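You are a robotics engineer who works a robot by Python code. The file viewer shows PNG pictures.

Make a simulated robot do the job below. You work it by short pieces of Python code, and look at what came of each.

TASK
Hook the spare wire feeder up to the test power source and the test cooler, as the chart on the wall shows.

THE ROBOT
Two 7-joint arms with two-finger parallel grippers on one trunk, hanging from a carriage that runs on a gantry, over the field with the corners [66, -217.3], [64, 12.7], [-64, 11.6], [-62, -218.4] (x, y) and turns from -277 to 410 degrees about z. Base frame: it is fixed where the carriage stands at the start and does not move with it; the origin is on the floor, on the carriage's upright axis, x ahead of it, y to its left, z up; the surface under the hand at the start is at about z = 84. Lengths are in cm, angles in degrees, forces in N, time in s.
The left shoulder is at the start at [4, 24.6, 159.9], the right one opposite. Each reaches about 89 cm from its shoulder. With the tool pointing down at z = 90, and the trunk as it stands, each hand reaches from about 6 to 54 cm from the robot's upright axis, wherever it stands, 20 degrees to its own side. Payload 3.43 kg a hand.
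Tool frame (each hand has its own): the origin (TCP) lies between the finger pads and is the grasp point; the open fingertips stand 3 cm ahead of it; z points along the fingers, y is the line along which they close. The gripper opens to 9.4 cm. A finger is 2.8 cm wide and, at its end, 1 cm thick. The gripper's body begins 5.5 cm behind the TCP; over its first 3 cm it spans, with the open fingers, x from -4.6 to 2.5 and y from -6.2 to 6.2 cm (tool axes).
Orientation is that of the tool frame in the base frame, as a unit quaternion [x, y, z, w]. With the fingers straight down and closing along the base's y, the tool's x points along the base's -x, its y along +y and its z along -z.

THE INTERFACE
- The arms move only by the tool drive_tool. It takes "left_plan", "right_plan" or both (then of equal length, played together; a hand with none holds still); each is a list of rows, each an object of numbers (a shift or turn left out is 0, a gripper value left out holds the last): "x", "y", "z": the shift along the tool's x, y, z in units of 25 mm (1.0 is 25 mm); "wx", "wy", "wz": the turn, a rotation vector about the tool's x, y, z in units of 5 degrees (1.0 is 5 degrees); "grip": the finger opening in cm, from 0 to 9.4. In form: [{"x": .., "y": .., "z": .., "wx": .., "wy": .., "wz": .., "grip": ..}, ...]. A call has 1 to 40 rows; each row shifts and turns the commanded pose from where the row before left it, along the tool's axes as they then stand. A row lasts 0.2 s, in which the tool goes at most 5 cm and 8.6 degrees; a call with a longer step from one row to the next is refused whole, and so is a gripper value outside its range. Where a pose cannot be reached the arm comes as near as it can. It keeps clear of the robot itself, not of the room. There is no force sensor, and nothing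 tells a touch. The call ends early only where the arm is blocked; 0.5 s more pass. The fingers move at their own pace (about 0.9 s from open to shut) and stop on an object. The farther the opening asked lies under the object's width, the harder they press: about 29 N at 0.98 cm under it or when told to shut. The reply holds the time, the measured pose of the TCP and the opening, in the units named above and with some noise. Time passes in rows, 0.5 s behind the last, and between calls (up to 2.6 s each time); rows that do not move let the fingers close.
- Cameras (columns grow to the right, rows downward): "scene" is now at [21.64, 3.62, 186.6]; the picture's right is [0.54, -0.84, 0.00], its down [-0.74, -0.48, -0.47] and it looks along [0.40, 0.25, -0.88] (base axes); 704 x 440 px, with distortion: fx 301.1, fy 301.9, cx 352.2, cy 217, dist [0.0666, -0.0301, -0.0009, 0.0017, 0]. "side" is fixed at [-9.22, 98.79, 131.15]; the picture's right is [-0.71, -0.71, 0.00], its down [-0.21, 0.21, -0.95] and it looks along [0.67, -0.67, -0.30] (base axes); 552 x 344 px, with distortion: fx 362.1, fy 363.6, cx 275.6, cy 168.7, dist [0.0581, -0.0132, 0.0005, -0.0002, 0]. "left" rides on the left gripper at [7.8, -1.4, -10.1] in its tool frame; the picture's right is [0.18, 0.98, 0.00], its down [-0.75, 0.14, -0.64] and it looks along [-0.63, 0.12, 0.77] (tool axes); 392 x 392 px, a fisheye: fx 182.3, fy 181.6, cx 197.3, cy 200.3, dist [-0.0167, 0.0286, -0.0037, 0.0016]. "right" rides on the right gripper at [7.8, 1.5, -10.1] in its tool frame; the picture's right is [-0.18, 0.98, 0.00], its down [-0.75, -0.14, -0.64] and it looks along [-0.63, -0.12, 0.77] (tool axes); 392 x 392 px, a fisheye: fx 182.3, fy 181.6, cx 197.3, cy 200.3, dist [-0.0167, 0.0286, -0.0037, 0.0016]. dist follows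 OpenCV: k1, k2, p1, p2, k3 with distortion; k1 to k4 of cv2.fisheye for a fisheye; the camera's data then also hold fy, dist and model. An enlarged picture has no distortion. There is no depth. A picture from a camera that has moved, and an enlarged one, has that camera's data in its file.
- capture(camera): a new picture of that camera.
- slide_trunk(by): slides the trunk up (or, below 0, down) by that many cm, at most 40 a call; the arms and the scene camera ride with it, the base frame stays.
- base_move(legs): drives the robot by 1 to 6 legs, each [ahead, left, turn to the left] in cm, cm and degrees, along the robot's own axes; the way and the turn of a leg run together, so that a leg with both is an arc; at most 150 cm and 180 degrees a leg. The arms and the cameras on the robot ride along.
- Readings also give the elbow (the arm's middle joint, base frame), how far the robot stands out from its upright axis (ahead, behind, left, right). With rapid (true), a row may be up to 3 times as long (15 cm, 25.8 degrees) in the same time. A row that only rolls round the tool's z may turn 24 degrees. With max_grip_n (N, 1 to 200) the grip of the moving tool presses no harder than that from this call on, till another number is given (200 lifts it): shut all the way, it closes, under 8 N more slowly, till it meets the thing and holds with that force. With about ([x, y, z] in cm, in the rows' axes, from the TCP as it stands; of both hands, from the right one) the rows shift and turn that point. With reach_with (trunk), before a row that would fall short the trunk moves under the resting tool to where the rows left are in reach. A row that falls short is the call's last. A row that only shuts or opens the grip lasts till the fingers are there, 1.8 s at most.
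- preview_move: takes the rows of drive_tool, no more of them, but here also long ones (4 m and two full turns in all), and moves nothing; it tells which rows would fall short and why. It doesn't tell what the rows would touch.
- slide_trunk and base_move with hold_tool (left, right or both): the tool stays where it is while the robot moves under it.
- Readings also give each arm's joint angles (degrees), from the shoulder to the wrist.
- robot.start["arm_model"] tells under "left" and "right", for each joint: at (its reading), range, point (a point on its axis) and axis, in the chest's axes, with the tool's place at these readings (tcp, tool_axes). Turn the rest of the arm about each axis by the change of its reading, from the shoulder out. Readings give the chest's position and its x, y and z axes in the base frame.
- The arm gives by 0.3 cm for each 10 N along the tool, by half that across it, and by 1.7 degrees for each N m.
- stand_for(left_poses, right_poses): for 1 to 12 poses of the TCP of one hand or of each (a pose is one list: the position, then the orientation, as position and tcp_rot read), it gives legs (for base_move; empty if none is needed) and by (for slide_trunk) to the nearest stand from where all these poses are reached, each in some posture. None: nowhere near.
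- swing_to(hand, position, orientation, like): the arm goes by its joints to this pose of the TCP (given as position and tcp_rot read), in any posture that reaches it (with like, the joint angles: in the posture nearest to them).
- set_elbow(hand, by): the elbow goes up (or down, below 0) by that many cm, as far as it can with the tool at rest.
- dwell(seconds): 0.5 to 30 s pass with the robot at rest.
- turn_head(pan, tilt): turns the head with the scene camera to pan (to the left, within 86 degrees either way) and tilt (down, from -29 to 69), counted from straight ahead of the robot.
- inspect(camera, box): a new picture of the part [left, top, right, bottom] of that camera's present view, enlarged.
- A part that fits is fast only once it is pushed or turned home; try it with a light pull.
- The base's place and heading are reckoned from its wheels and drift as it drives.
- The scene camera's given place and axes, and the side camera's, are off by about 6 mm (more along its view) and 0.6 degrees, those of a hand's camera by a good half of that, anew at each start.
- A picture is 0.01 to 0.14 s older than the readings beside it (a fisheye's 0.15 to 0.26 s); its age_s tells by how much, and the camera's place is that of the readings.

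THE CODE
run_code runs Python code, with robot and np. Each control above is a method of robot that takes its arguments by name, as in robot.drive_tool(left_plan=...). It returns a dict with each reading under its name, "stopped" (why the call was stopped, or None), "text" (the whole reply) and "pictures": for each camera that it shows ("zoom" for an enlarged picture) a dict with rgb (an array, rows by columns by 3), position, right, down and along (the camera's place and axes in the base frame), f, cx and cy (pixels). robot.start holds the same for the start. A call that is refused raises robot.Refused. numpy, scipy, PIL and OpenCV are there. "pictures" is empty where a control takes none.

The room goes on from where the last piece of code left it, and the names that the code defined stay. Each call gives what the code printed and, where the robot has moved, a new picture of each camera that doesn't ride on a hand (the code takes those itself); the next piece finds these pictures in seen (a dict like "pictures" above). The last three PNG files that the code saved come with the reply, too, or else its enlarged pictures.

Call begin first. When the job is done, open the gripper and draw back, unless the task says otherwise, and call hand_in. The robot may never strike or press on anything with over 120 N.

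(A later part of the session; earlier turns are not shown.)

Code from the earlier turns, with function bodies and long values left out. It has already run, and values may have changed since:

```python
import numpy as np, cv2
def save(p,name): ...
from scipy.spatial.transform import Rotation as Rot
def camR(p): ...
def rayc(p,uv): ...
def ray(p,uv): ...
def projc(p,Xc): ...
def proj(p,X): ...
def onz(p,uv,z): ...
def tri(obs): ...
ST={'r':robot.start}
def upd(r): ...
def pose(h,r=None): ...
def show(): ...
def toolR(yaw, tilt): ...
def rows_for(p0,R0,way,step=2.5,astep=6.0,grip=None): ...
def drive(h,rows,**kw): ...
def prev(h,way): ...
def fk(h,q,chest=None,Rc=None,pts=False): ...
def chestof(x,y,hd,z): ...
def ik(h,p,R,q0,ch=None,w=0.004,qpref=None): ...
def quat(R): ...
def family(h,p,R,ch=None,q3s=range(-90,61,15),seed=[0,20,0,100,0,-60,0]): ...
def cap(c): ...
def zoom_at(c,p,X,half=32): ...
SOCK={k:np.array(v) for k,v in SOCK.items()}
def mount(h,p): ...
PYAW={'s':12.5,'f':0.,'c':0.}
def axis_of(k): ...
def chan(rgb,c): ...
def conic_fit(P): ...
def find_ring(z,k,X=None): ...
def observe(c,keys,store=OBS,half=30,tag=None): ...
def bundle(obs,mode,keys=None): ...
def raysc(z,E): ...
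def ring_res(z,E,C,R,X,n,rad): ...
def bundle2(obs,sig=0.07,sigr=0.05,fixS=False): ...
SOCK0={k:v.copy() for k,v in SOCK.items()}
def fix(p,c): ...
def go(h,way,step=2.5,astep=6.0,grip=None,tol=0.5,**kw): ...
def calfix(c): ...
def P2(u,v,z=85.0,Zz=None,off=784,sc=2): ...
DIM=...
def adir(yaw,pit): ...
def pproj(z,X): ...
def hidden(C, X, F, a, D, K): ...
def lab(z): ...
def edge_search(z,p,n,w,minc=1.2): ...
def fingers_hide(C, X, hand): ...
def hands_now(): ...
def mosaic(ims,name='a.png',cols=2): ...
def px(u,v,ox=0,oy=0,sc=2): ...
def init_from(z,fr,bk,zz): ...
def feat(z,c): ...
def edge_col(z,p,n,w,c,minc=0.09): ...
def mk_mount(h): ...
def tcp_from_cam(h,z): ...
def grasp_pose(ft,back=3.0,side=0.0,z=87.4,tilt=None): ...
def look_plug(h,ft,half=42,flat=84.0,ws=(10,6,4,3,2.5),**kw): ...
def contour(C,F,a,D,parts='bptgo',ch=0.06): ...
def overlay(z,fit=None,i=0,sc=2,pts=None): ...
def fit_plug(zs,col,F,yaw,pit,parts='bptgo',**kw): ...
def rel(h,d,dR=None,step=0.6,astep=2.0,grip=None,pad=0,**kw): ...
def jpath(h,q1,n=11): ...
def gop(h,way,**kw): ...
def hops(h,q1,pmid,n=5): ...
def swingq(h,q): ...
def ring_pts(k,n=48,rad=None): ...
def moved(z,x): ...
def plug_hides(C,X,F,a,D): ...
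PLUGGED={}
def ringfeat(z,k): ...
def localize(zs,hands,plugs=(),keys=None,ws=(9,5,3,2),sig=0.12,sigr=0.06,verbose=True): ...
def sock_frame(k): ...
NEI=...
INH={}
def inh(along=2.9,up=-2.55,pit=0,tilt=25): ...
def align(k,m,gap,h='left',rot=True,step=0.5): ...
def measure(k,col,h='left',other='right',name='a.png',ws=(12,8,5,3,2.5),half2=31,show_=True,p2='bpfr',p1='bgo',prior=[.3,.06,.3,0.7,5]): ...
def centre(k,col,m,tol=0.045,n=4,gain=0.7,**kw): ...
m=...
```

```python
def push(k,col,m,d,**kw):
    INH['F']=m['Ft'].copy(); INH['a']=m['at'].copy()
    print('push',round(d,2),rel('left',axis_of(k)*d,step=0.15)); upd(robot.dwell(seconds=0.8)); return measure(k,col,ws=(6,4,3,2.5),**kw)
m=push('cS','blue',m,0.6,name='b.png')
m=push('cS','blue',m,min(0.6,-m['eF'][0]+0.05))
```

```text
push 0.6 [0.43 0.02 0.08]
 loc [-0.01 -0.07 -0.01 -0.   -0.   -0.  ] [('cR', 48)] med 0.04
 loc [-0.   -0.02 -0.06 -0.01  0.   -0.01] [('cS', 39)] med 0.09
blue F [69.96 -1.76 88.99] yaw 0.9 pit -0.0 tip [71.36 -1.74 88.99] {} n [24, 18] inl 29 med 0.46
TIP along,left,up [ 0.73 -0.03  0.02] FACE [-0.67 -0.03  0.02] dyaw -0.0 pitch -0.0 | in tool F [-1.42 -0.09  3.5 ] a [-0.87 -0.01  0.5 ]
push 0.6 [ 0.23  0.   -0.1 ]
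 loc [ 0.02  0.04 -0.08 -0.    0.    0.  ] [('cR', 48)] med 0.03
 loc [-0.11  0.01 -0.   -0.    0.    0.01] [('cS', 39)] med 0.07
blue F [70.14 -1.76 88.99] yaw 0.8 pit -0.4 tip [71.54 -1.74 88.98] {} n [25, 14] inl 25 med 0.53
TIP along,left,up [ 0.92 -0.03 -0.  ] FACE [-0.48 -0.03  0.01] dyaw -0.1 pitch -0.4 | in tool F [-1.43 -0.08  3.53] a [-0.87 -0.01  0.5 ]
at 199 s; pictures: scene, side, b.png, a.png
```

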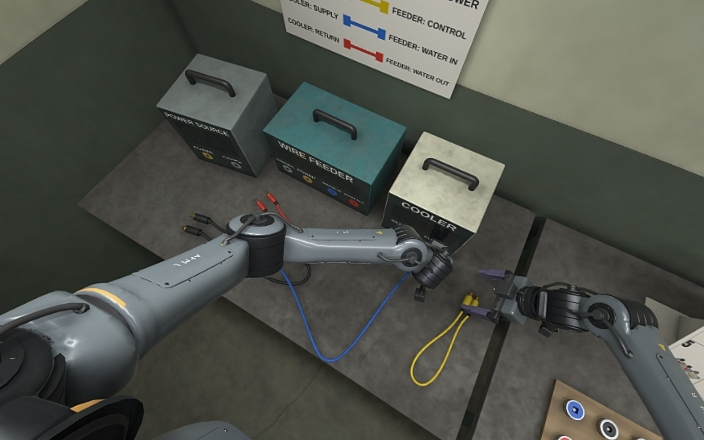

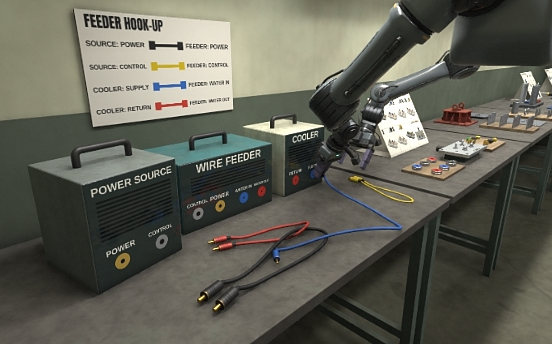

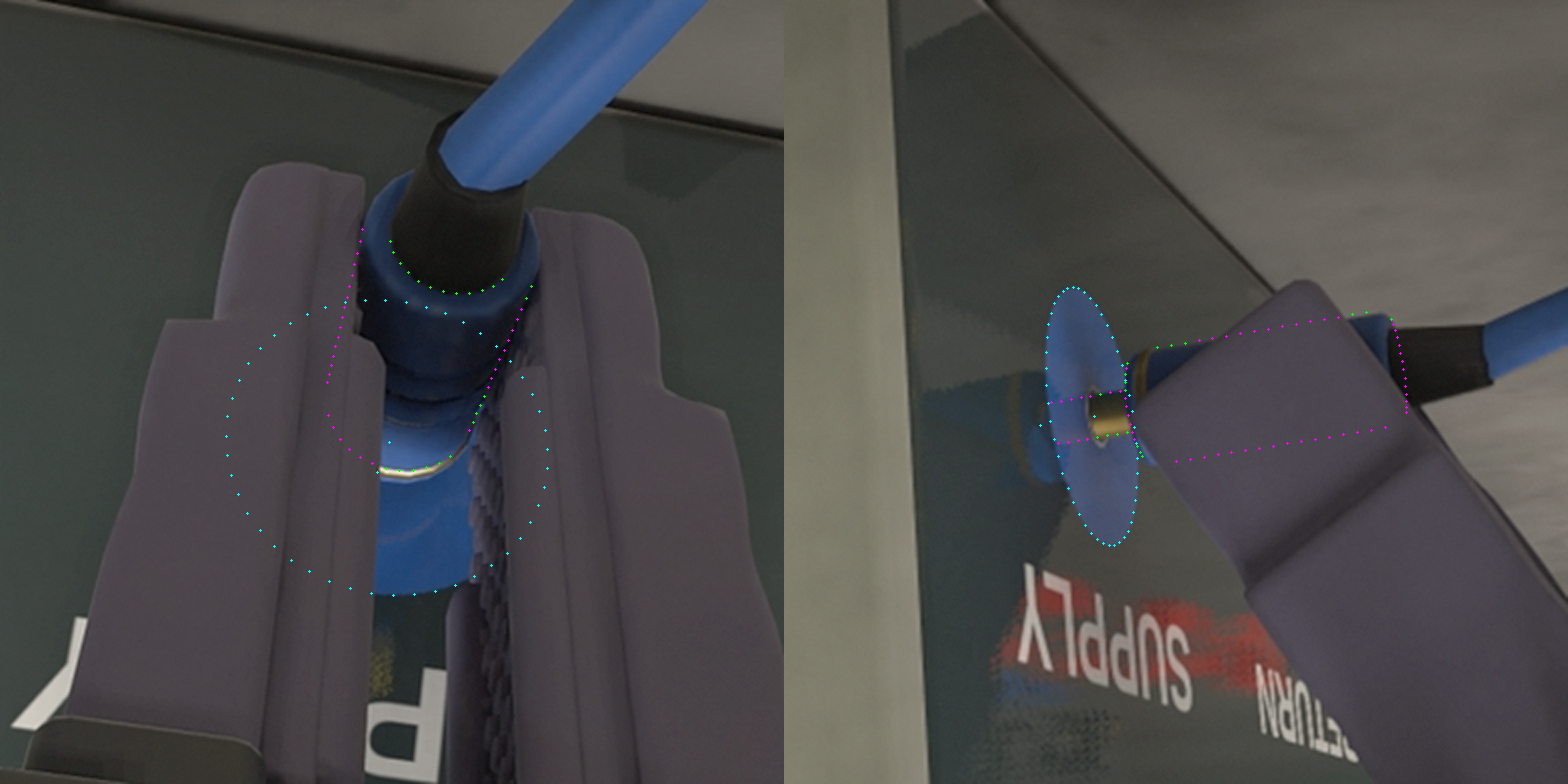

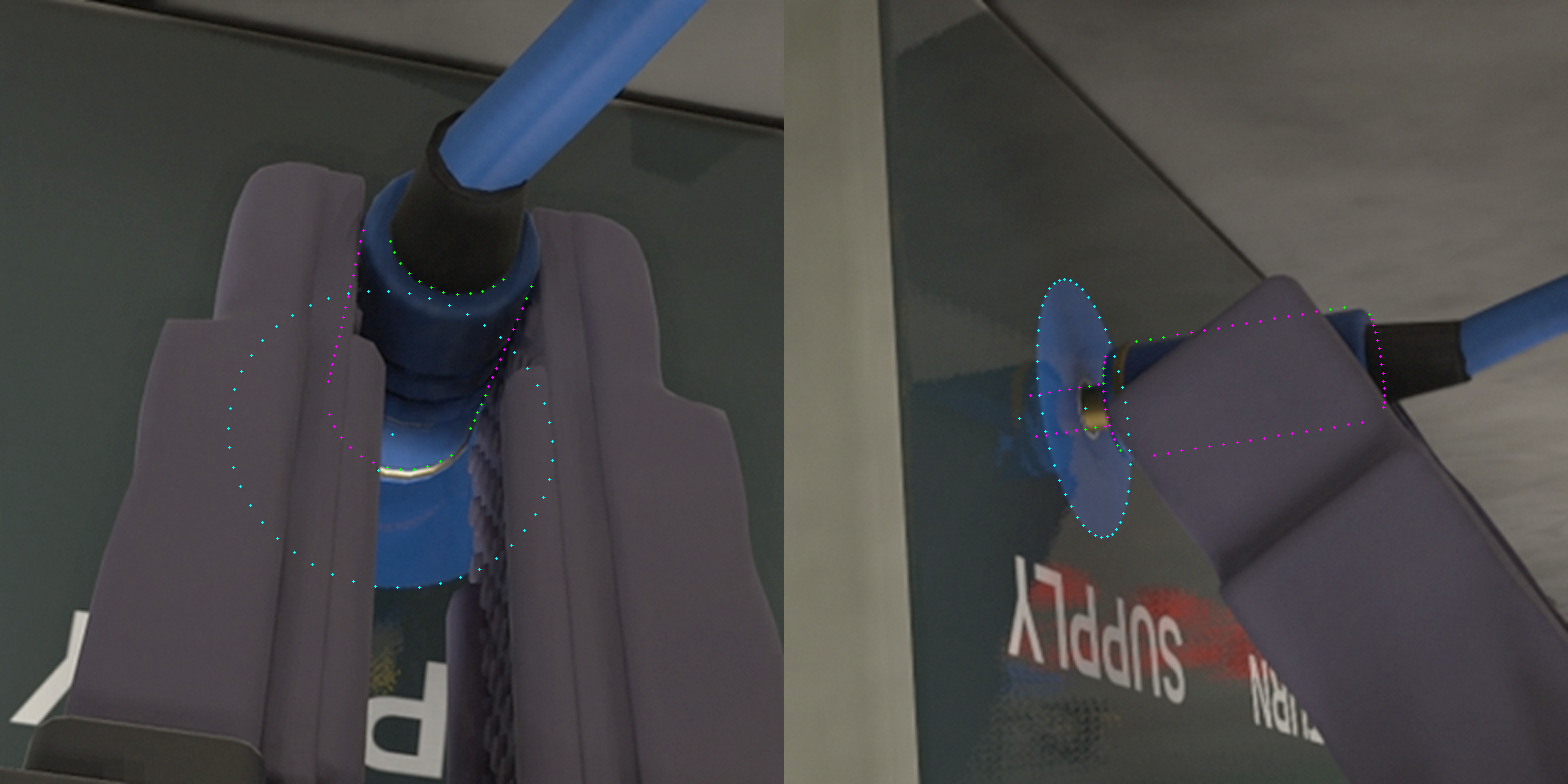

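```python
show()
m=push('cS','blue',m,0.35); show()
```

```text
left [67.24 -1.68 91.33] z [ 0.49  0.01 -0.87] x [-0.87 -0.02 -0.49] w 1.36 q [43.3, 7.2, -76.0, 68.4, -32.8, -61.5, 106.0] elb [41.98, 27.19, 119.82]
right [ 63.77 -16.94  92.98] z [ 0.02  0.57 -0.82] x [-0.04 -0.82 -0.57] w 9.35 q [51.4, 41.5, -78.8, 73.5, -51.2, 9.7, 24.9] elb [40.22, -43.28, 127.47]
base [14.26, 1.62, -0.0] chest [14.15, 1.62, 144.04] t 198.8
push 0.35 [0.04 0.04 0.05]
 loc [-0.09 -0.01 -0.12 -0.01  0.01  0.01] [('cR', 48)] med 0.04
 loc [-0.08 -0.02 -0.08 -0.01  0.    0.  ] [('cS', 37)] med 0.08
blue F [70.24 -1.74 88.97] yaw 0.8 pit -0.5 tip [71.64 -1.72 88.96] {} n [25, 11] inl 27 med 0.39
TIP along,left,up [ 1.01 -0.02 -0.02] FACE [-0.39 -0.01 -0.01] dyaw -0.1 pitch -0.5 | in tool F [-1.41 -0.09  3.5 ] a [-0.87 -0.    0.5 ]
left [67.29 -1.64 91.38] z [ 0.49  0.01 -0.87] x [-0.87 -0.02 -0.49] w 1.36 q [43.4, 6.9, -75.7, 68.0, -33.0, -61.4, 105.8] elb [41.83, 27.12, 119.84]
right [ 63.8  -17.01  92.95] z [ 0.02  0.57 -0.82] x [-0.04 -0.82 -0.57] w 9.35 q [51.4, 41.5, -78.8, 73.5, -51.2, 9.7, 24.9] elb [40.22, -43.28, 127.47]
base [14.26, 1.62, -0.0] chest [14.1, 1.63, 144.04] t 200.5
at 200 s; pictures: scene, side, a.png
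```

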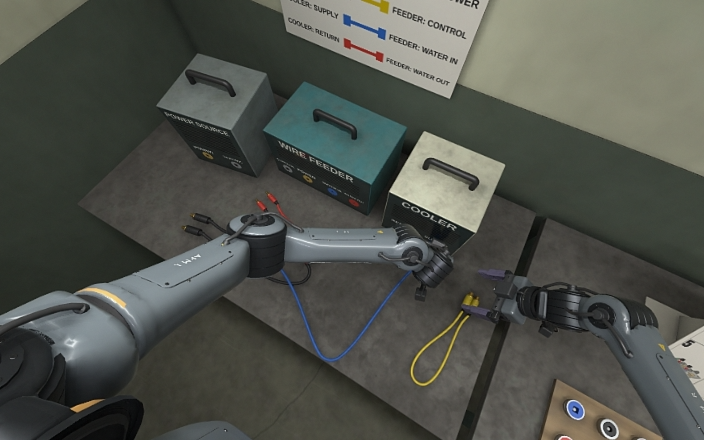

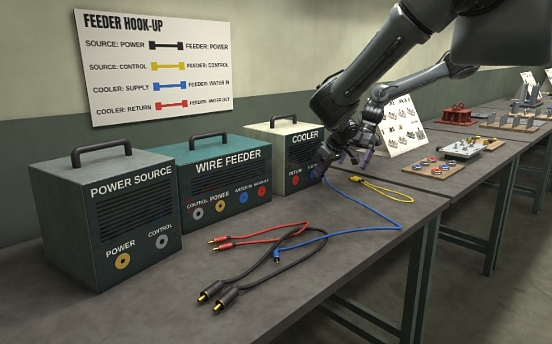

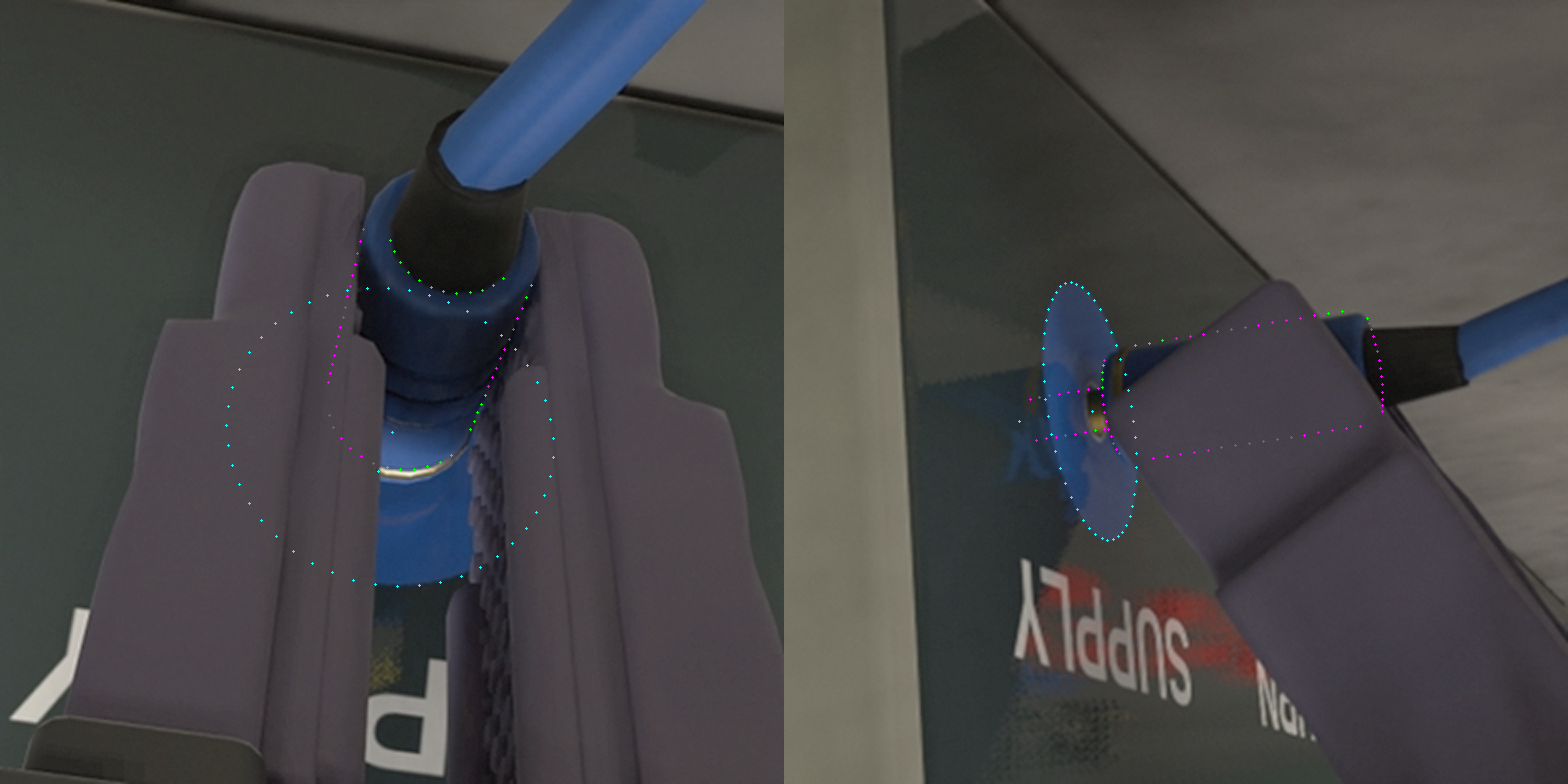

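```python
def box_check():
    out={}
    for o in observe('side',SOCK,store=None):
        z=fix(o['z'],'side'); out[o['k']]=np.round(o['uv']-pproj(z,SOCK0[o['k']])[0],2).tolist()
    print('side px shift (about 0.06 cm each)',out)
box_check()
upd(robot.dwell(seconds=2)); m=measure('cS','blue',ws=(4,3,2.5),show_=False)
m=push('cS','blue',m,0.3); show(); box_check()
```

```text
side px shift (about 0.06 cm each) {'sP': [0.33, -0.51], 'sC': [-0.47, 0.72], 'fC': [-0.48, 0.1], 'fP': [-0.13, 0.16], 'fI': [-0.03, 0.18], 'fO': [0.08, 0.08], 'cR': [0.17, -0.09]}
 loc [-0.11 -0.01 -0.1  -0.01  0.01  0.01] [('cR', 48)] med 0.05
 loc [-0.08 -0.01 -0.08 -0.01  0.01 -0.  ] [('cS', 38)] med 0.08
blue F [70.24 -1.75 88.98] yaw 0.8 pit -0.4 tip [71.64 -1.73 88.97] {} n [24, 11] inl 27 med 0.34
TIP along,left,up [ 1.01 -0.02 -0.01] FACE [-0.39 -0.02  0.  ] dyaw -0.1 pitch -0.4 | in tool F [-1.42 -0.08  3.51] a [-0.87 -0.    0.5 ]
push 0.3 [ 0.3  -0.06  0.01]
 loc [-0.03  0.01 -0.    0.   -0.    0.01] [('cR', 48)] med 0.05
 loc [-0.07  0.01 -0.08 -0.01  0.    0.01] [('cS', 26)] med 0.06
blue F [70.75 -1.71 88.91] yaw 1.0 pit -0.0 tip [72.15 -1.69 88.91] {} n [24, 6] inl 28 med 0.23
TIP along,left,up [ 1.52  0.01 -0.06] FACE [ 0.12  0.01 -0.06] dyaw 0.1 pitch -0.0 | in tool F [-1.5  -0.06  3.62] a [-0.87 -0.    0.49]
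left [67.59 -1.7  91.39] z [ 0.49  0.01 -0.87] x [-0.87 -0.02 -0.49] w 1.36 q [43.6, 6.6, -75.7, 67.1, -32.7, -60.9, 105.5] elb [42.35, 26.75, 119.93]
right [ 63.84 -17.01  92.96] z [ 0.02  0.57 -0.82] x [-0.04 -0.82 -0.57] w 9.35 q [51.4, 41.5, -78.8, 73.5, -51.2, 9.7, 25.0] elb [39.98, -43.56, 127.31]
base [14.26, 1.62, -0.0] chest [14.12, 1.63, 144.04] t 204.0
side px shift (about 0.06 cm each) {'sP': [0.34, -0.51], 'sC': [-0.47, 0.72], 'fC': [-0.47, 0.09], 'fP': [-0.12, 0.16], 'fI': [-0.04, 0.19], 'fO': [0.08, 0.07], 'cR': [0.17, -0.09]}
at 204 s; pictures: scene, side, a.png
```

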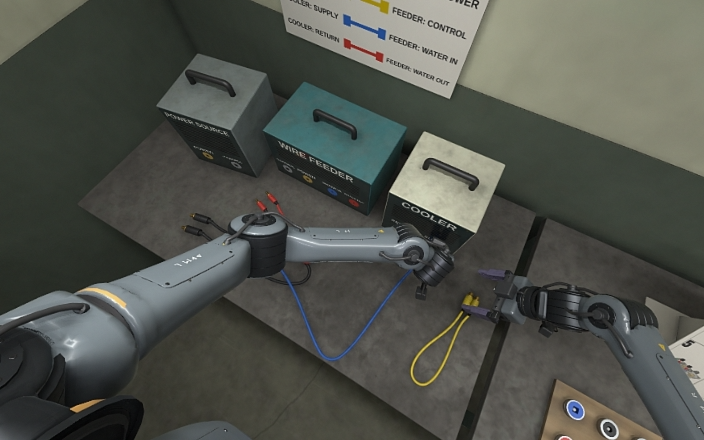

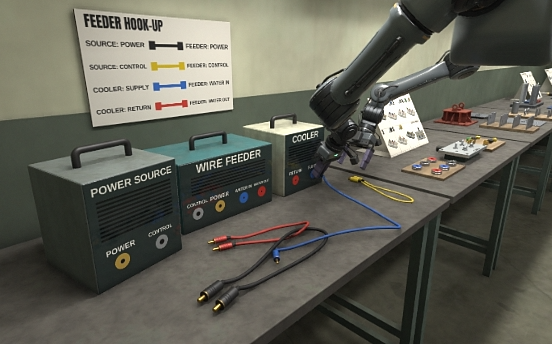

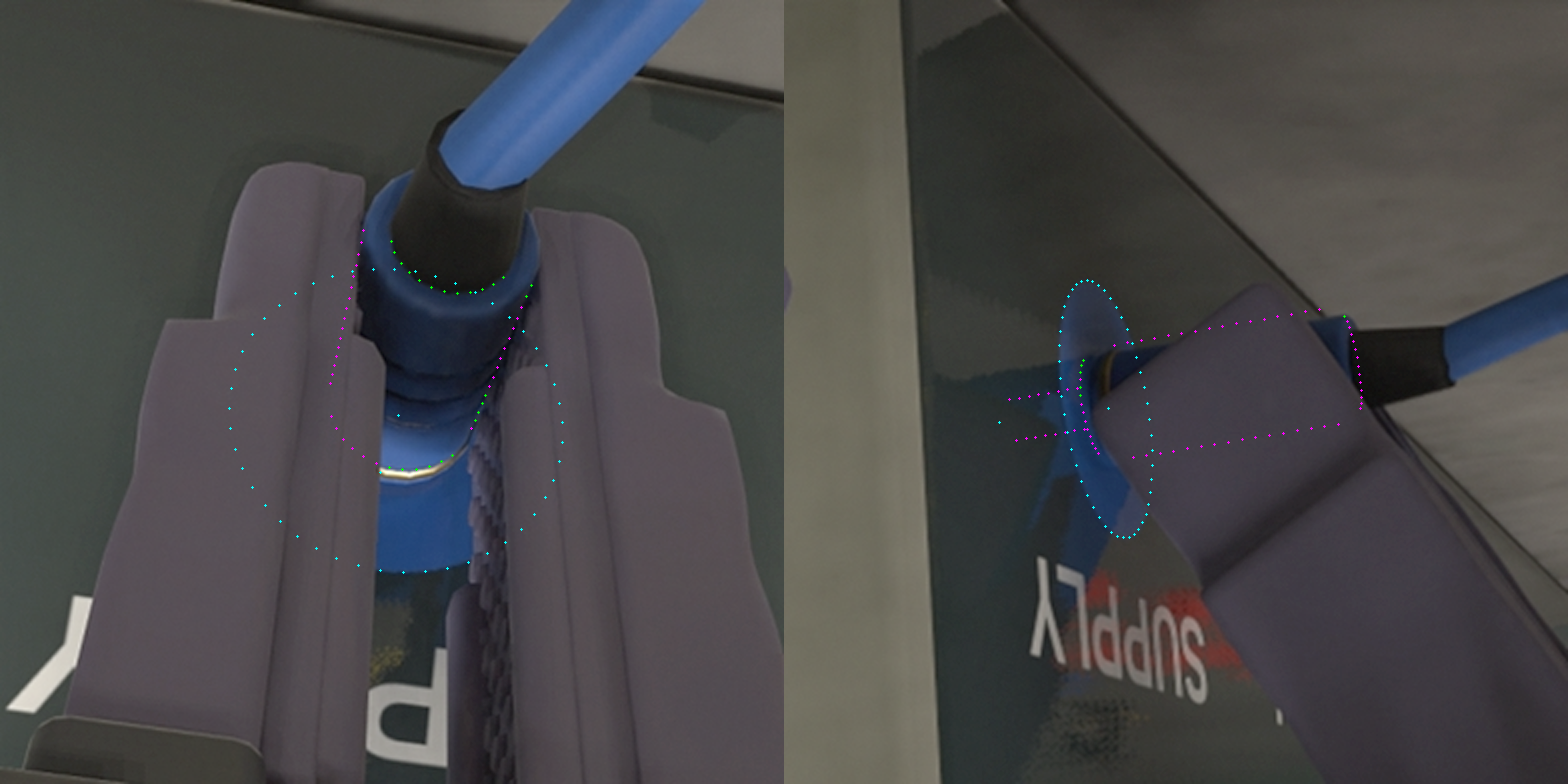

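```python
INH['F']=np.array([-1.42,-0.09,3.50])
def depth(k,col,h='left',ret=False):
    cl=fix(cap(h),h); t,R=tcp_from_cam(h,cl); F0=t+R@INH['F']; a0=R@INH['a']; D=DIM[col]
    zl=[fix(zoom_at(h,cl,F0-a0*0.2,40),h)]+[fix(zoom_at(h,cl,SOCK[j],32),h) for j in NEI[k] if (SOCK[j]-cl['position'])@cl['along']/np.linalg.norm(SOCK[j]-cl['position'])>0.62]
    zl=localize(zl,[(t,R,ST['r'][h+'_width']+0.1)],[(F0,a0,D)],verbose=False); t,R=tcp_from_cam(h,zl[0]); F0=t+R@INH['F']; a0=R@INH['a']
    # slip along the axis, from the boot and band edges
    z=zl[0]; X,N,K=contour(z['position'],F0,a0,D,'go'); p=pproj(z,X); n=pproj(z,X+0.01*N)-p; n/=np.linalg.norm(n,axis=1)[:,None]
    e,ok=edge_col(z,p,n,9,col); ok&=~fingers_hide(z['position'],X,(t,R,ST['r'][h+'_width']-0.3)); J=((pproj(z,X+0.1*a0)-p)*n).sum(1)/0.1; s=((e-p)*n).sum(1)/J
    sl={kk:float(np.round(np.median(s[ok&(K==kk)]),3)) for kk in 'go' if (ok&(K==kk)).any()}
    eF=sock_frame(k)@(F0-SOCK[k]); print('face',np.round(eF,3).tolist(),'slip',sl,'chest',ST['r']['chest position'])
    return (eF,z) if ret else eF
A=axis_of('cS'); depth('cS','blue')
for d in (0.2,-0.4,-0.4,-0.3,-0.3):
    rel('left',A*d,step=0.15); upd(robot.dwell(seconds=0.6)); print(d,end=' '); depth('cS','blue')
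```

```text
face [-0.004, -0.025, 0.004] slip {'g': -0.01, 'o': -0.006} chest [14.12, 1.63, 144.04]
0.2 face [0.026, -0.02, -0.02] slip {'g': 0.014, 'o': -0.033} chest [13.95, 1.47, 143.99]
-0.4 face [0.027, -0.02, -0.027] slip {'g': 0.026, 'o': -0.031} chest [14.22, 1.6, 144.07]
-0.4 face [-0.0, -0.038, -0.006] slip {'g': 0.019, 'o': -0.036} chest [14.22, 1.58, 144.11]
-0.3 face [0.012, -0.028, -0.036] slip {'g': 0.025, 'o': -0.028} chest [14.09, 1.46, 143.96]
-0.3 face [0.024, -0.015, -0.032] slip {'g': 0.022, 'o': -0.031} chest [14.37, 1.57, 144.09]
at 211 s; pictures: scene, side, 498_zoom.png, 502_zoom.png, 503_zoom.png
```

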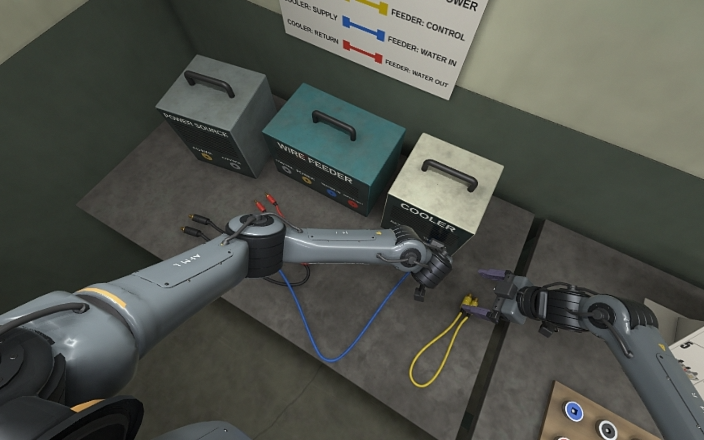

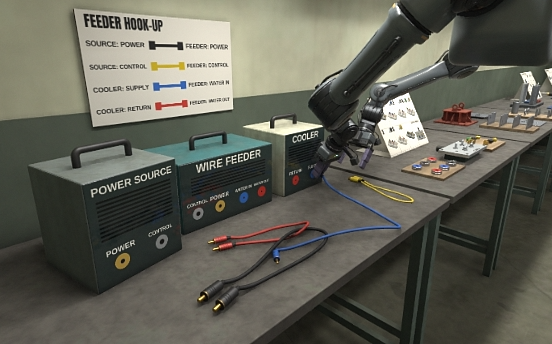

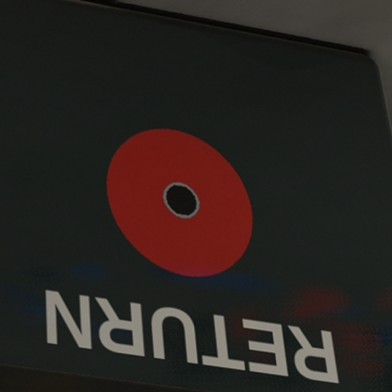

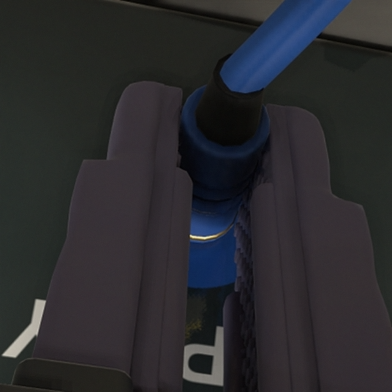

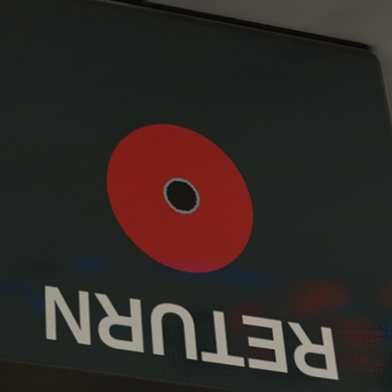

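```python
rel('left',A*0.4,step=0.15); upd(robot.dwell(seconds=0.5)); depth('cS','blue')
def release(h='left',w=3.2,up=7):
    upd(robot.drive_tool(**{h+'_plan':[dict(grip=float(g)) for g in np.linspace(ST['r'][h+'_width']+0.4,w,4)]+[dict(grip=w)]*2}))
    p,R=pose(h); rel(h,-R[:,2]*up,step=0.8)
release(); PLUGGED['cS']='blue'; upd(robot.dwell(seconds=1))
def seated(k,col,cam='right',name='a.png',half=31):
    c=fix(cap(cam),cam); A=axis_of(k); z=fix(zoom_at(cam,c,SOCK[k]-A*1.7,half),cam); hs=hands_now()
    z=localize([z],hs,[(SOCK[k],A,DIM[col])])[0]
    ft=fit_plug([z],col,SOCK[k],PYAW[k[0]],0,parts='bgr',ws=(6,4,3,2.5),hands=hs,prior=[.3,.01,.3,0.1,5],verbose=False)
    print(k,'face',sock_frame(k)@(ft['F']-SOCK[k]),'pitch %.1f'%ft['pit'],'n',int(ft['M'][0][2].sum()))
    return overlay(z,ft)
im=seated('cS','blue')
sc=fix(cap('scene'),'scene'); zsn=fix(zoom_at('scene',sc,[48,40,85],70),'scene')
mosaic([im,overlay(zsn,sc=1)])
```

```text
face [0.009, -0.024, -0.031] slip {'g': 0.028, 'o': -0.025} chest [14.38, 1.58, 144.03]
 loc [-0.09  0.04 -0.05 -0.05 -0.   -0.01] [('cR', 48), ('cS', 39)] med 0.06
cS face [0.   0.   0.03] pitch 0.2 n 44
at 217 s; pictures: scene, side, a.png
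```

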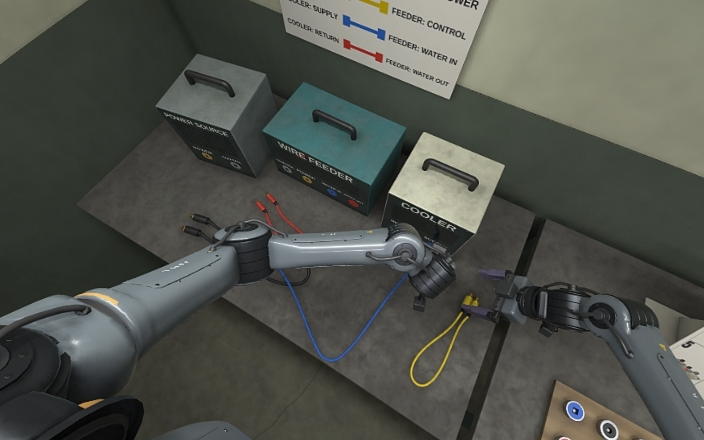

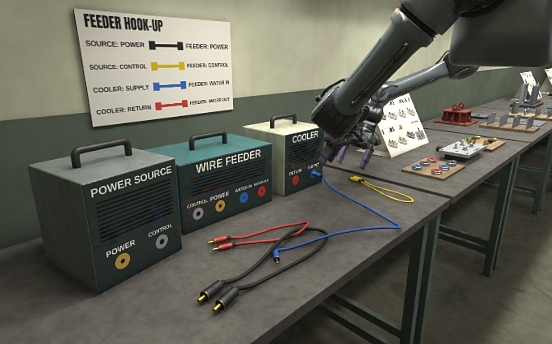

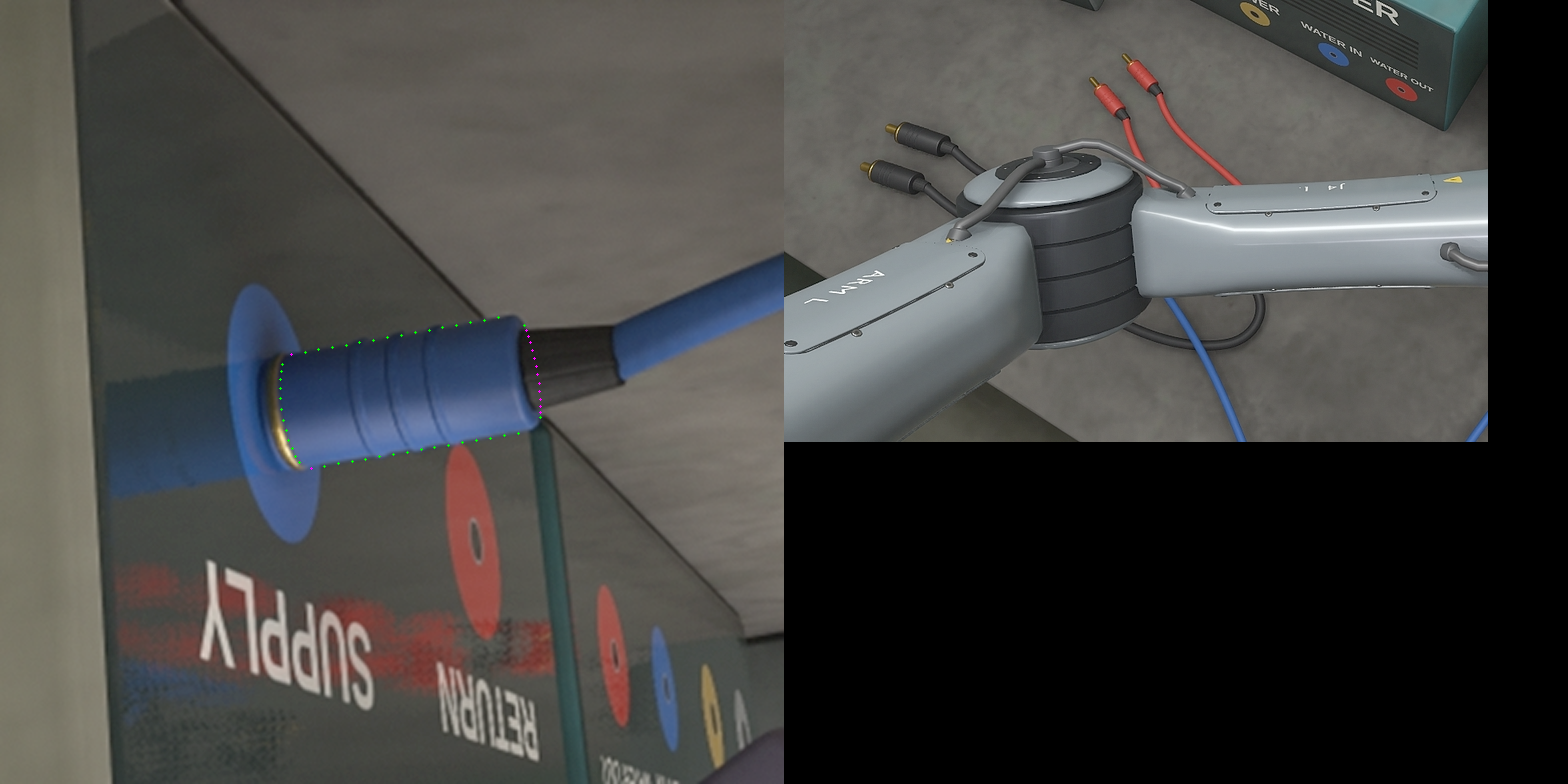

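```python
gop('left',[((60,8,101),toolR(5,25)),((56,32,101),toolR(20,25)),((52,58,102),toolR(30,25))]); show()
sc=fix(cap('scene'),'scene'); zsn=fix(zoom_at('scene',sc,[47,36,85],85),'scene'); save(zsn,'a.png')
sd=fix(cap('side'),'side'); zsd=fix(zoom_at('side',sd,[47,42,85],55),'side'); save(zsd,'b.png')
```

```text
left [ 51.75  57.91 102.2 ] z [ 0.36  0.21 -0.91] x [-0.79 -0.45 -0.42] w 3.16 q [11.7, -0.2, 65.1, 104.0, -68.0, -85.9, 32.0] elb [26.43, 28.72, 110.69]
right [ 64.14 -17.08  93.03] z [ 0.02  0.57 -0.82] x [-0.04 -0.82 -0.57] w 9.35 q [51.4, 41.6, -78.7, 73.6, -51.3, 9.7, 25.0] elb [40.01, -43.15, 127.32]
base [14.27, 1.62, -0.0] chest [14.14, 1.56, 144.04] t 222.4
at 222 s; pictures: scene, side, a.png, b.png
```

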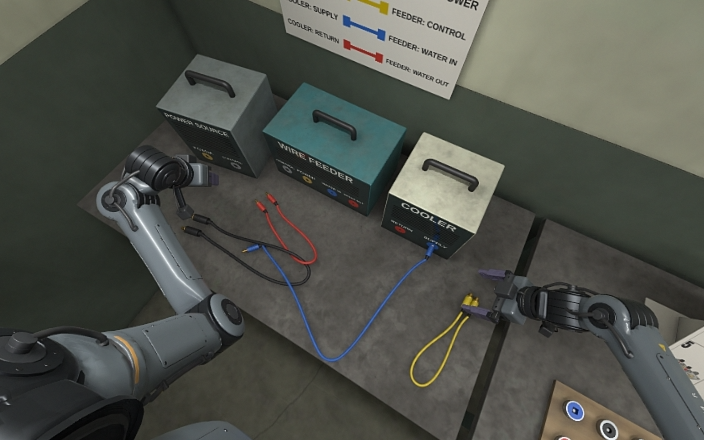

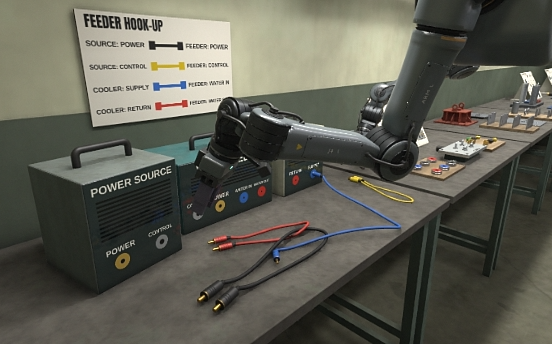

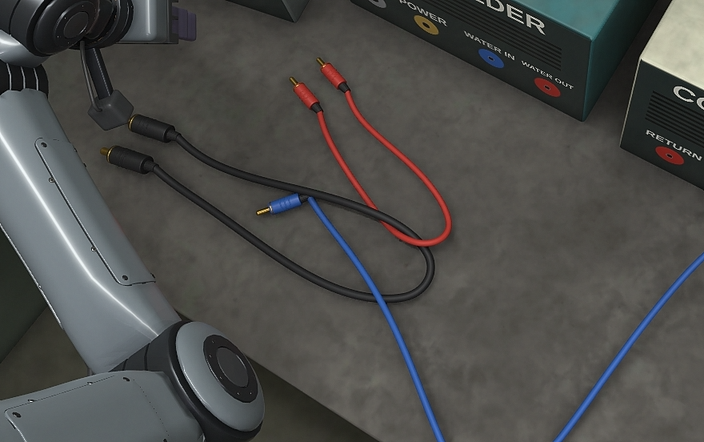

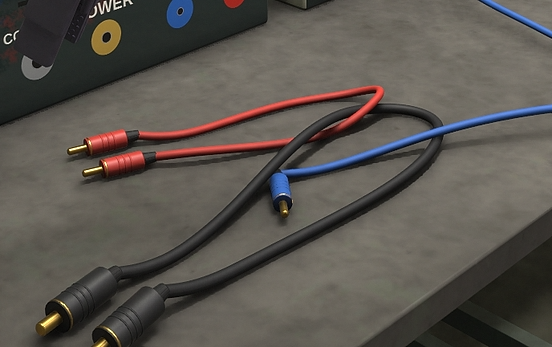

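```python
DIM['red']=dict(DIM['blue'])
def guess(z,fr,bk,col,zz=None):
    F,yw,Ln=init_from(z,fr,bk,zz or 84+DIM[col]['r']); print('guess',F,round(yw,1),round(Ln,2)); return dict(F=F,yaw=yw,pit=0,a=adir(yw,0),col=col)
def look_plug(h,ft,half=42,ws=(14,9,6,4,3,2.5),parts='bptgo',prior=[1,1,0.08,15,0.5],**kw):
    c=fix(cap(h),h); z=fix(zoom_at(h,c,ft['F']-ft['a']*1.2,half),h); t,R=tcp_from_cam(h,z)
    F=ft['F'].copy(); F[2]=84+DIM[ft['col']]['r']
    f2=fit_plug([z],ft['col'],F,ft['yaw'],0,ws=ws,parts=parts,prior=prior,hands=[(t,R,ST['r'][h+'_width']-0.3)],**kw); return f2,z,t,R
g=guess(zsn,(325,67),(343,85),'red')
gp,gR=grasp_pose(g); W=[((57,52,99),toolR(55,18)),(gp+g['a']*3+[0,0,8],toolR(g['yaw'],12))]
print(prev('left',W+[(gp,gR)])); gop('left',W,grip=3.0); upd(robot.dwell(seconds=0.8)); show()
ft,z,t,R=look_plug('left',g); mosaic([overlay(z,ft)],cols=1)
```

```text
guess [61.46 49.89 84.75] 75.1 3.45
every row is in reach
left [61.65 49.75 95.49] z [ 0.05  0.21 -0.98] x [-0.24 -0.95 -0.21] w 2.96 q [9.6, 13.8, 20.9, 84.6, -25.0, -91.3, 77.9] elb [26.52, 35.35, 112.4]
right [ 64.16 -17.08  93.04] z [ 0.02  0.57 -0.82] x [-0.04 -0.82 -0.57] w 9.35 q [51.5, 41.6, -78.7, 73.5, -51.3, 9.7, 25.0] elb [40.03, -43.31, 127.41]
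base [14.27, 1.62, -0.0] chest [14.15, 1.56, 144.04] t 225.4
red F [61.47 49.95 84.91] yaw 72.4 pit 1.0 tip [61.9  51.28 84.93] {} n [77] inl 71 med 0.41
at 225 s; pictures: scene, side, a.png
```

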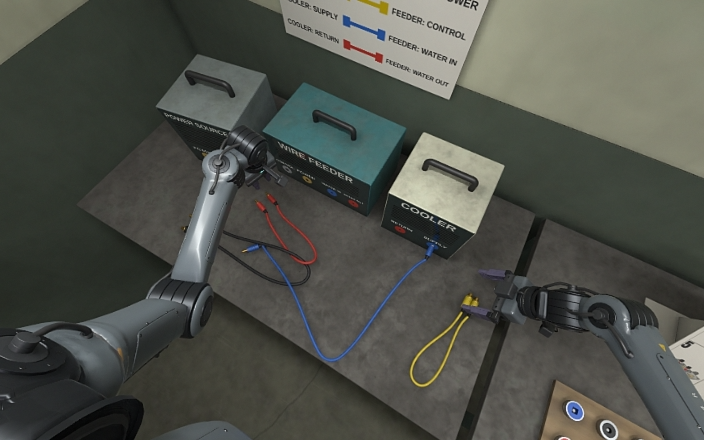

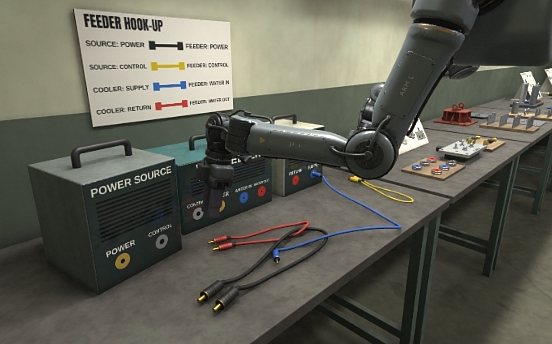

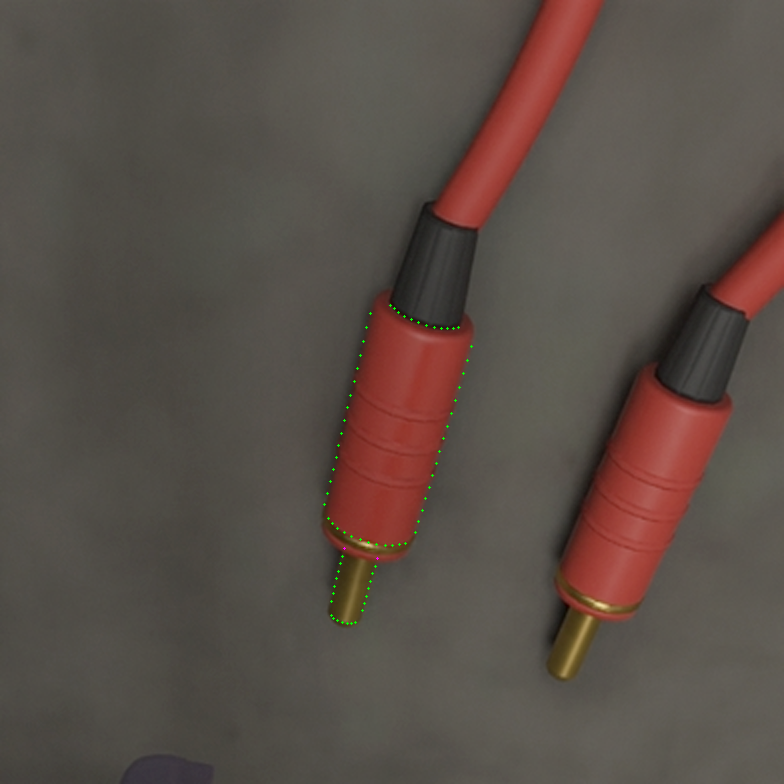

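```python
def descend(ft,side=0.0,back=3.0,zt=87.38,h='left',tilt=None,opening=None):
    gp,gR=grasp_pose(ft,back,side,zt,tilt); gop(h,[(gp+[0,0,5],gR),(gp+[0,0,2.4],gR)],step=1.2,astep=4,grip=opening); upd(robot.dwell(seconds=0.8))
    f2,z,t,R=look_plug(h,ft,ws=(8,5,4,3,2.5),prior=[0.3,0.3,0.08,1.0,0.3]); f2['yaw']=ft['yaw']
    g2,_=grasp_pose(f2,back,side,zt,tilt); d=g2-t; d[2]=zt-(t[2]+pose(h)[0][2])/2
    print('correction',d); 
    if np.hypot(d[0],d[1])>0.7: raise RuntimeError('plug not where expected')
    p,R=pose(h); drive(h,rows_for(p,R,[(p+[d[0],d[1],-0.3],R),(p+d,R)],0.4)); upd(robot.dwell(seconds=0.5)); print('down at',pose(h)[0])
    c=fix(cap(h),h); z2=fix(zoom_at(h,c,f2['F']-f2['a']*1.5,42),h)
    return overlay(z,f2),overlay(z2)
def close_lift(col,h='left',up=6):
    w=ST['r'][h+'_width']; d=2*DIM[col]['r']
    upd(robot.drive_tool(**{h+'_plan':[dict(grip=float(g)) for g in np.linspace(w-0.3,d,4)]+[dict(grip=0.0)]},max_grip_n=200)); upd(robot.dwell(seconds=0.5)); print('width',ST['r'][h+'_width'])
    rel(h,[0,0,up],step=1.0); print('width',ST['r'][h+'_width'])
    c=fix(cap(h),h); t,R=tcp_from_cam(h,c); return overlay(fix(zoom_at(h,c,t+R@np.array([-0.3,0,3.0]),42),h))
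i1,i2=descend(ft); i3=close_lift('red'); mosaic([i[::1] for i in (i2,i3)])
```

```text
red F [61.37 49.78 84.84] yaw 72.2 pit 0.2 tip [61.79 51.11 84.85] {} n [69] inl 57 med 0.54
correction [ 0.04 -0.19 -2.33]
down at [60.49 47.05 87.42]
width 1.38
width 1.38
at 234 s; pictures: scene, side, a.png
```

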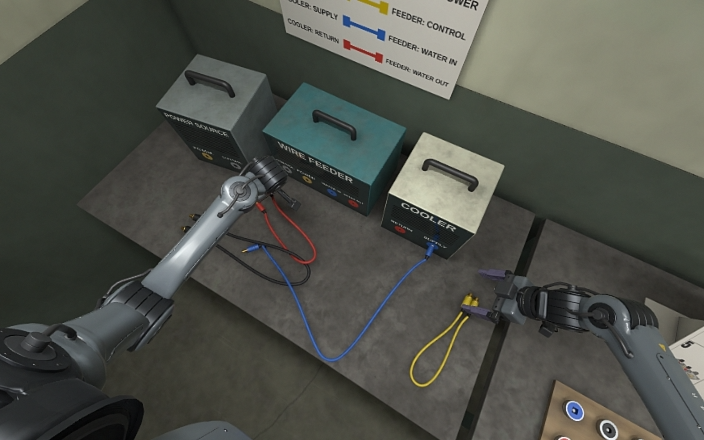

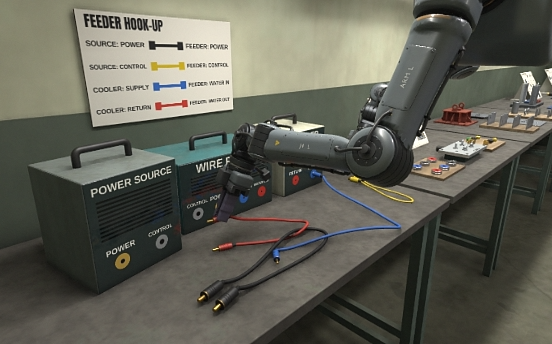

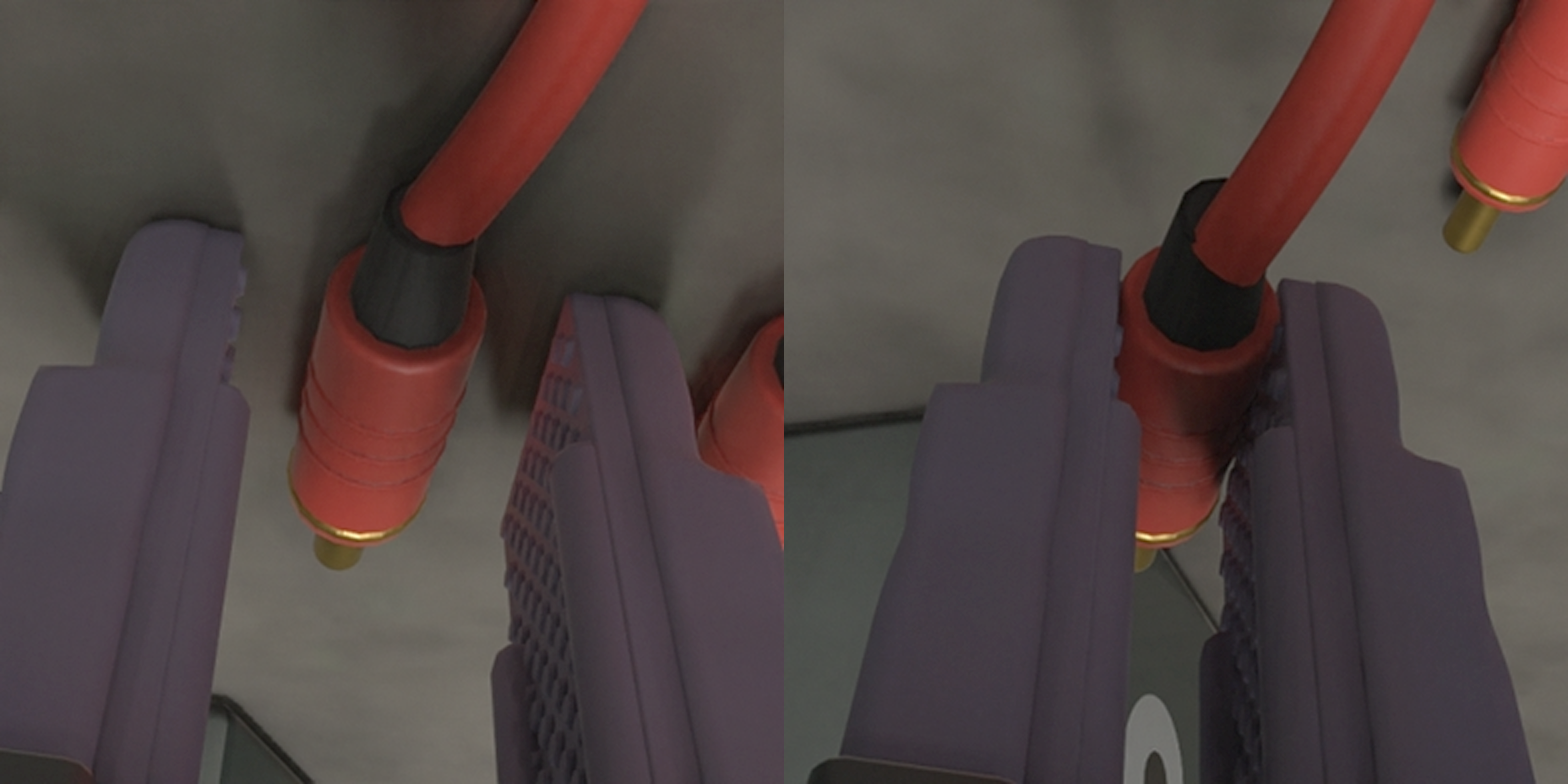

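```python
W=[((61,41,100),toolR(60,25)),((62,30,104),toolR(35,25)),((62,19,101),toolR(12,26)),((62,11,96),toolR(1,27))]
gop('left',W,step=1.5,astep=4); show()
sd=fix(cap('side'),'side'); zsd=fix(zoom_at('side',sd,[52,30,87],55),'side'); save(zsd,'b.png')
```

```text
left [62.02 11.11 96.1 ] z [ 0.45  0.01 -0.89] x [-0.89 -0.02 -0.45] w 1.39 q [14.3, 20.9, -40.7, 100.4, -29.3, -75.6, 73.9] elb [28.79, 36.22, 113.16]
right [ 64.18 -17.06  93.04] z [ 0.02  0.57 -0.82] x [-0.03 -0.82 -0.57] w 9.35 q [51.5, 41.7, -78.7, 73.7, -51.3, 9.7, 25.1] elb [39.91, -43.4, 127.68]
base [14.27, 1.62, -0.0] chest [14.32, 1.6, 144.04] t 240.6
at 241 s; pictures: scene, side, b.png
```

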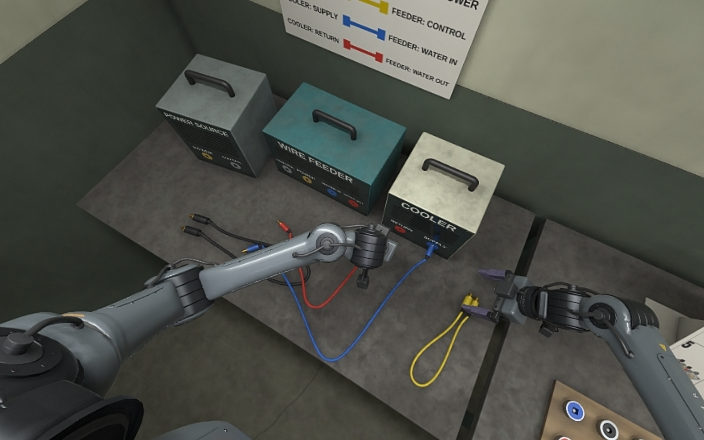

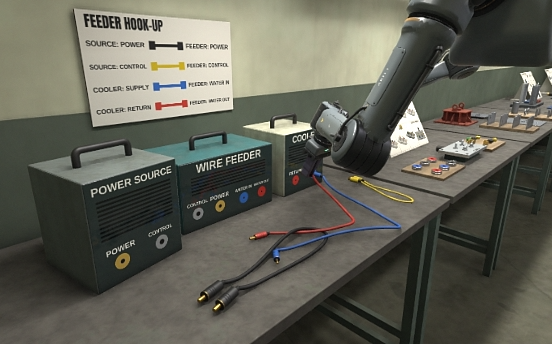

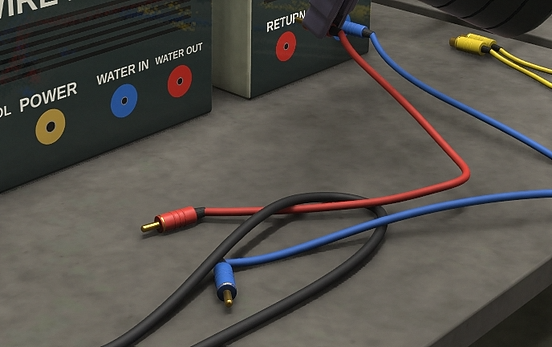

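```python
def prepos(k,gap=2.0,col='blue'):
    A=axis_of(k); a=INH['a']; pit=np.degrees(np.arctan2(a[2],-a[0])); R=toolR(PYAW[k[0]],pit)
    return SOCK[k]-A*(gap+DIM[col]['Lp'])-R@INH['F'],R
INH.update(inh(3.0,-2.62,-1))
p,R=prepos('cR'); gop('left',[(p,R)],step=1.0)
gop('right',[((63,-10,96),toolR(85,33))],step=1.5); upd(robot.dwell(seconds=1)); show()
m=measure('cR','red')
```

```text
left [64.14  8.2  91.63] z [ 0.44  0.01 -0.9 ] x [-0.9  -0.01 -0.44] w 1.39 q [21.4, 18.1, -51.1, 87.3, -21.0, -69.4, 73.4] elb [32.3, 34.24, 114.15]
right [ 62.9  -10.06  95.87] z [ 0.04  0.55 -0.84] x [-0.07 -0.83 -0.55] w 9.35 q [52.4, 39.1, -78.3, 84.0, -51.3, -0.8, 37.1] elb [41.09, -42.31, 127.3]
base [14.27, 1.62, -0.0] chest [14.31, 1.6, 144.08] t 245.7
 loc [ 0.02  0.01 -0.06  0.02  0.    0.04] [('cS', 39), ('fI', 26), ('fO', 48)] med 0.04
 loc [-0.17 -0.03  0.   -0.    0.01  0.03] [('cR', 48)] med 0.05
red F [67.32  8.03 88.97] yaw 0.8 pit 1.5 tip [68.72  8.05 89.  ] {} n [25, 37] inl 50 med 0.47
TIP along,left,up [-1.75 -0.23  0.04] FACE [-3.15 -0.23 -0.  ] dyaw -0.1 pitch 1.5 | in tool F [-1.78 -0.06  3.72] a [-0.91  0.    0.42]
at 246 s; pictures: scene, side, a.png
```

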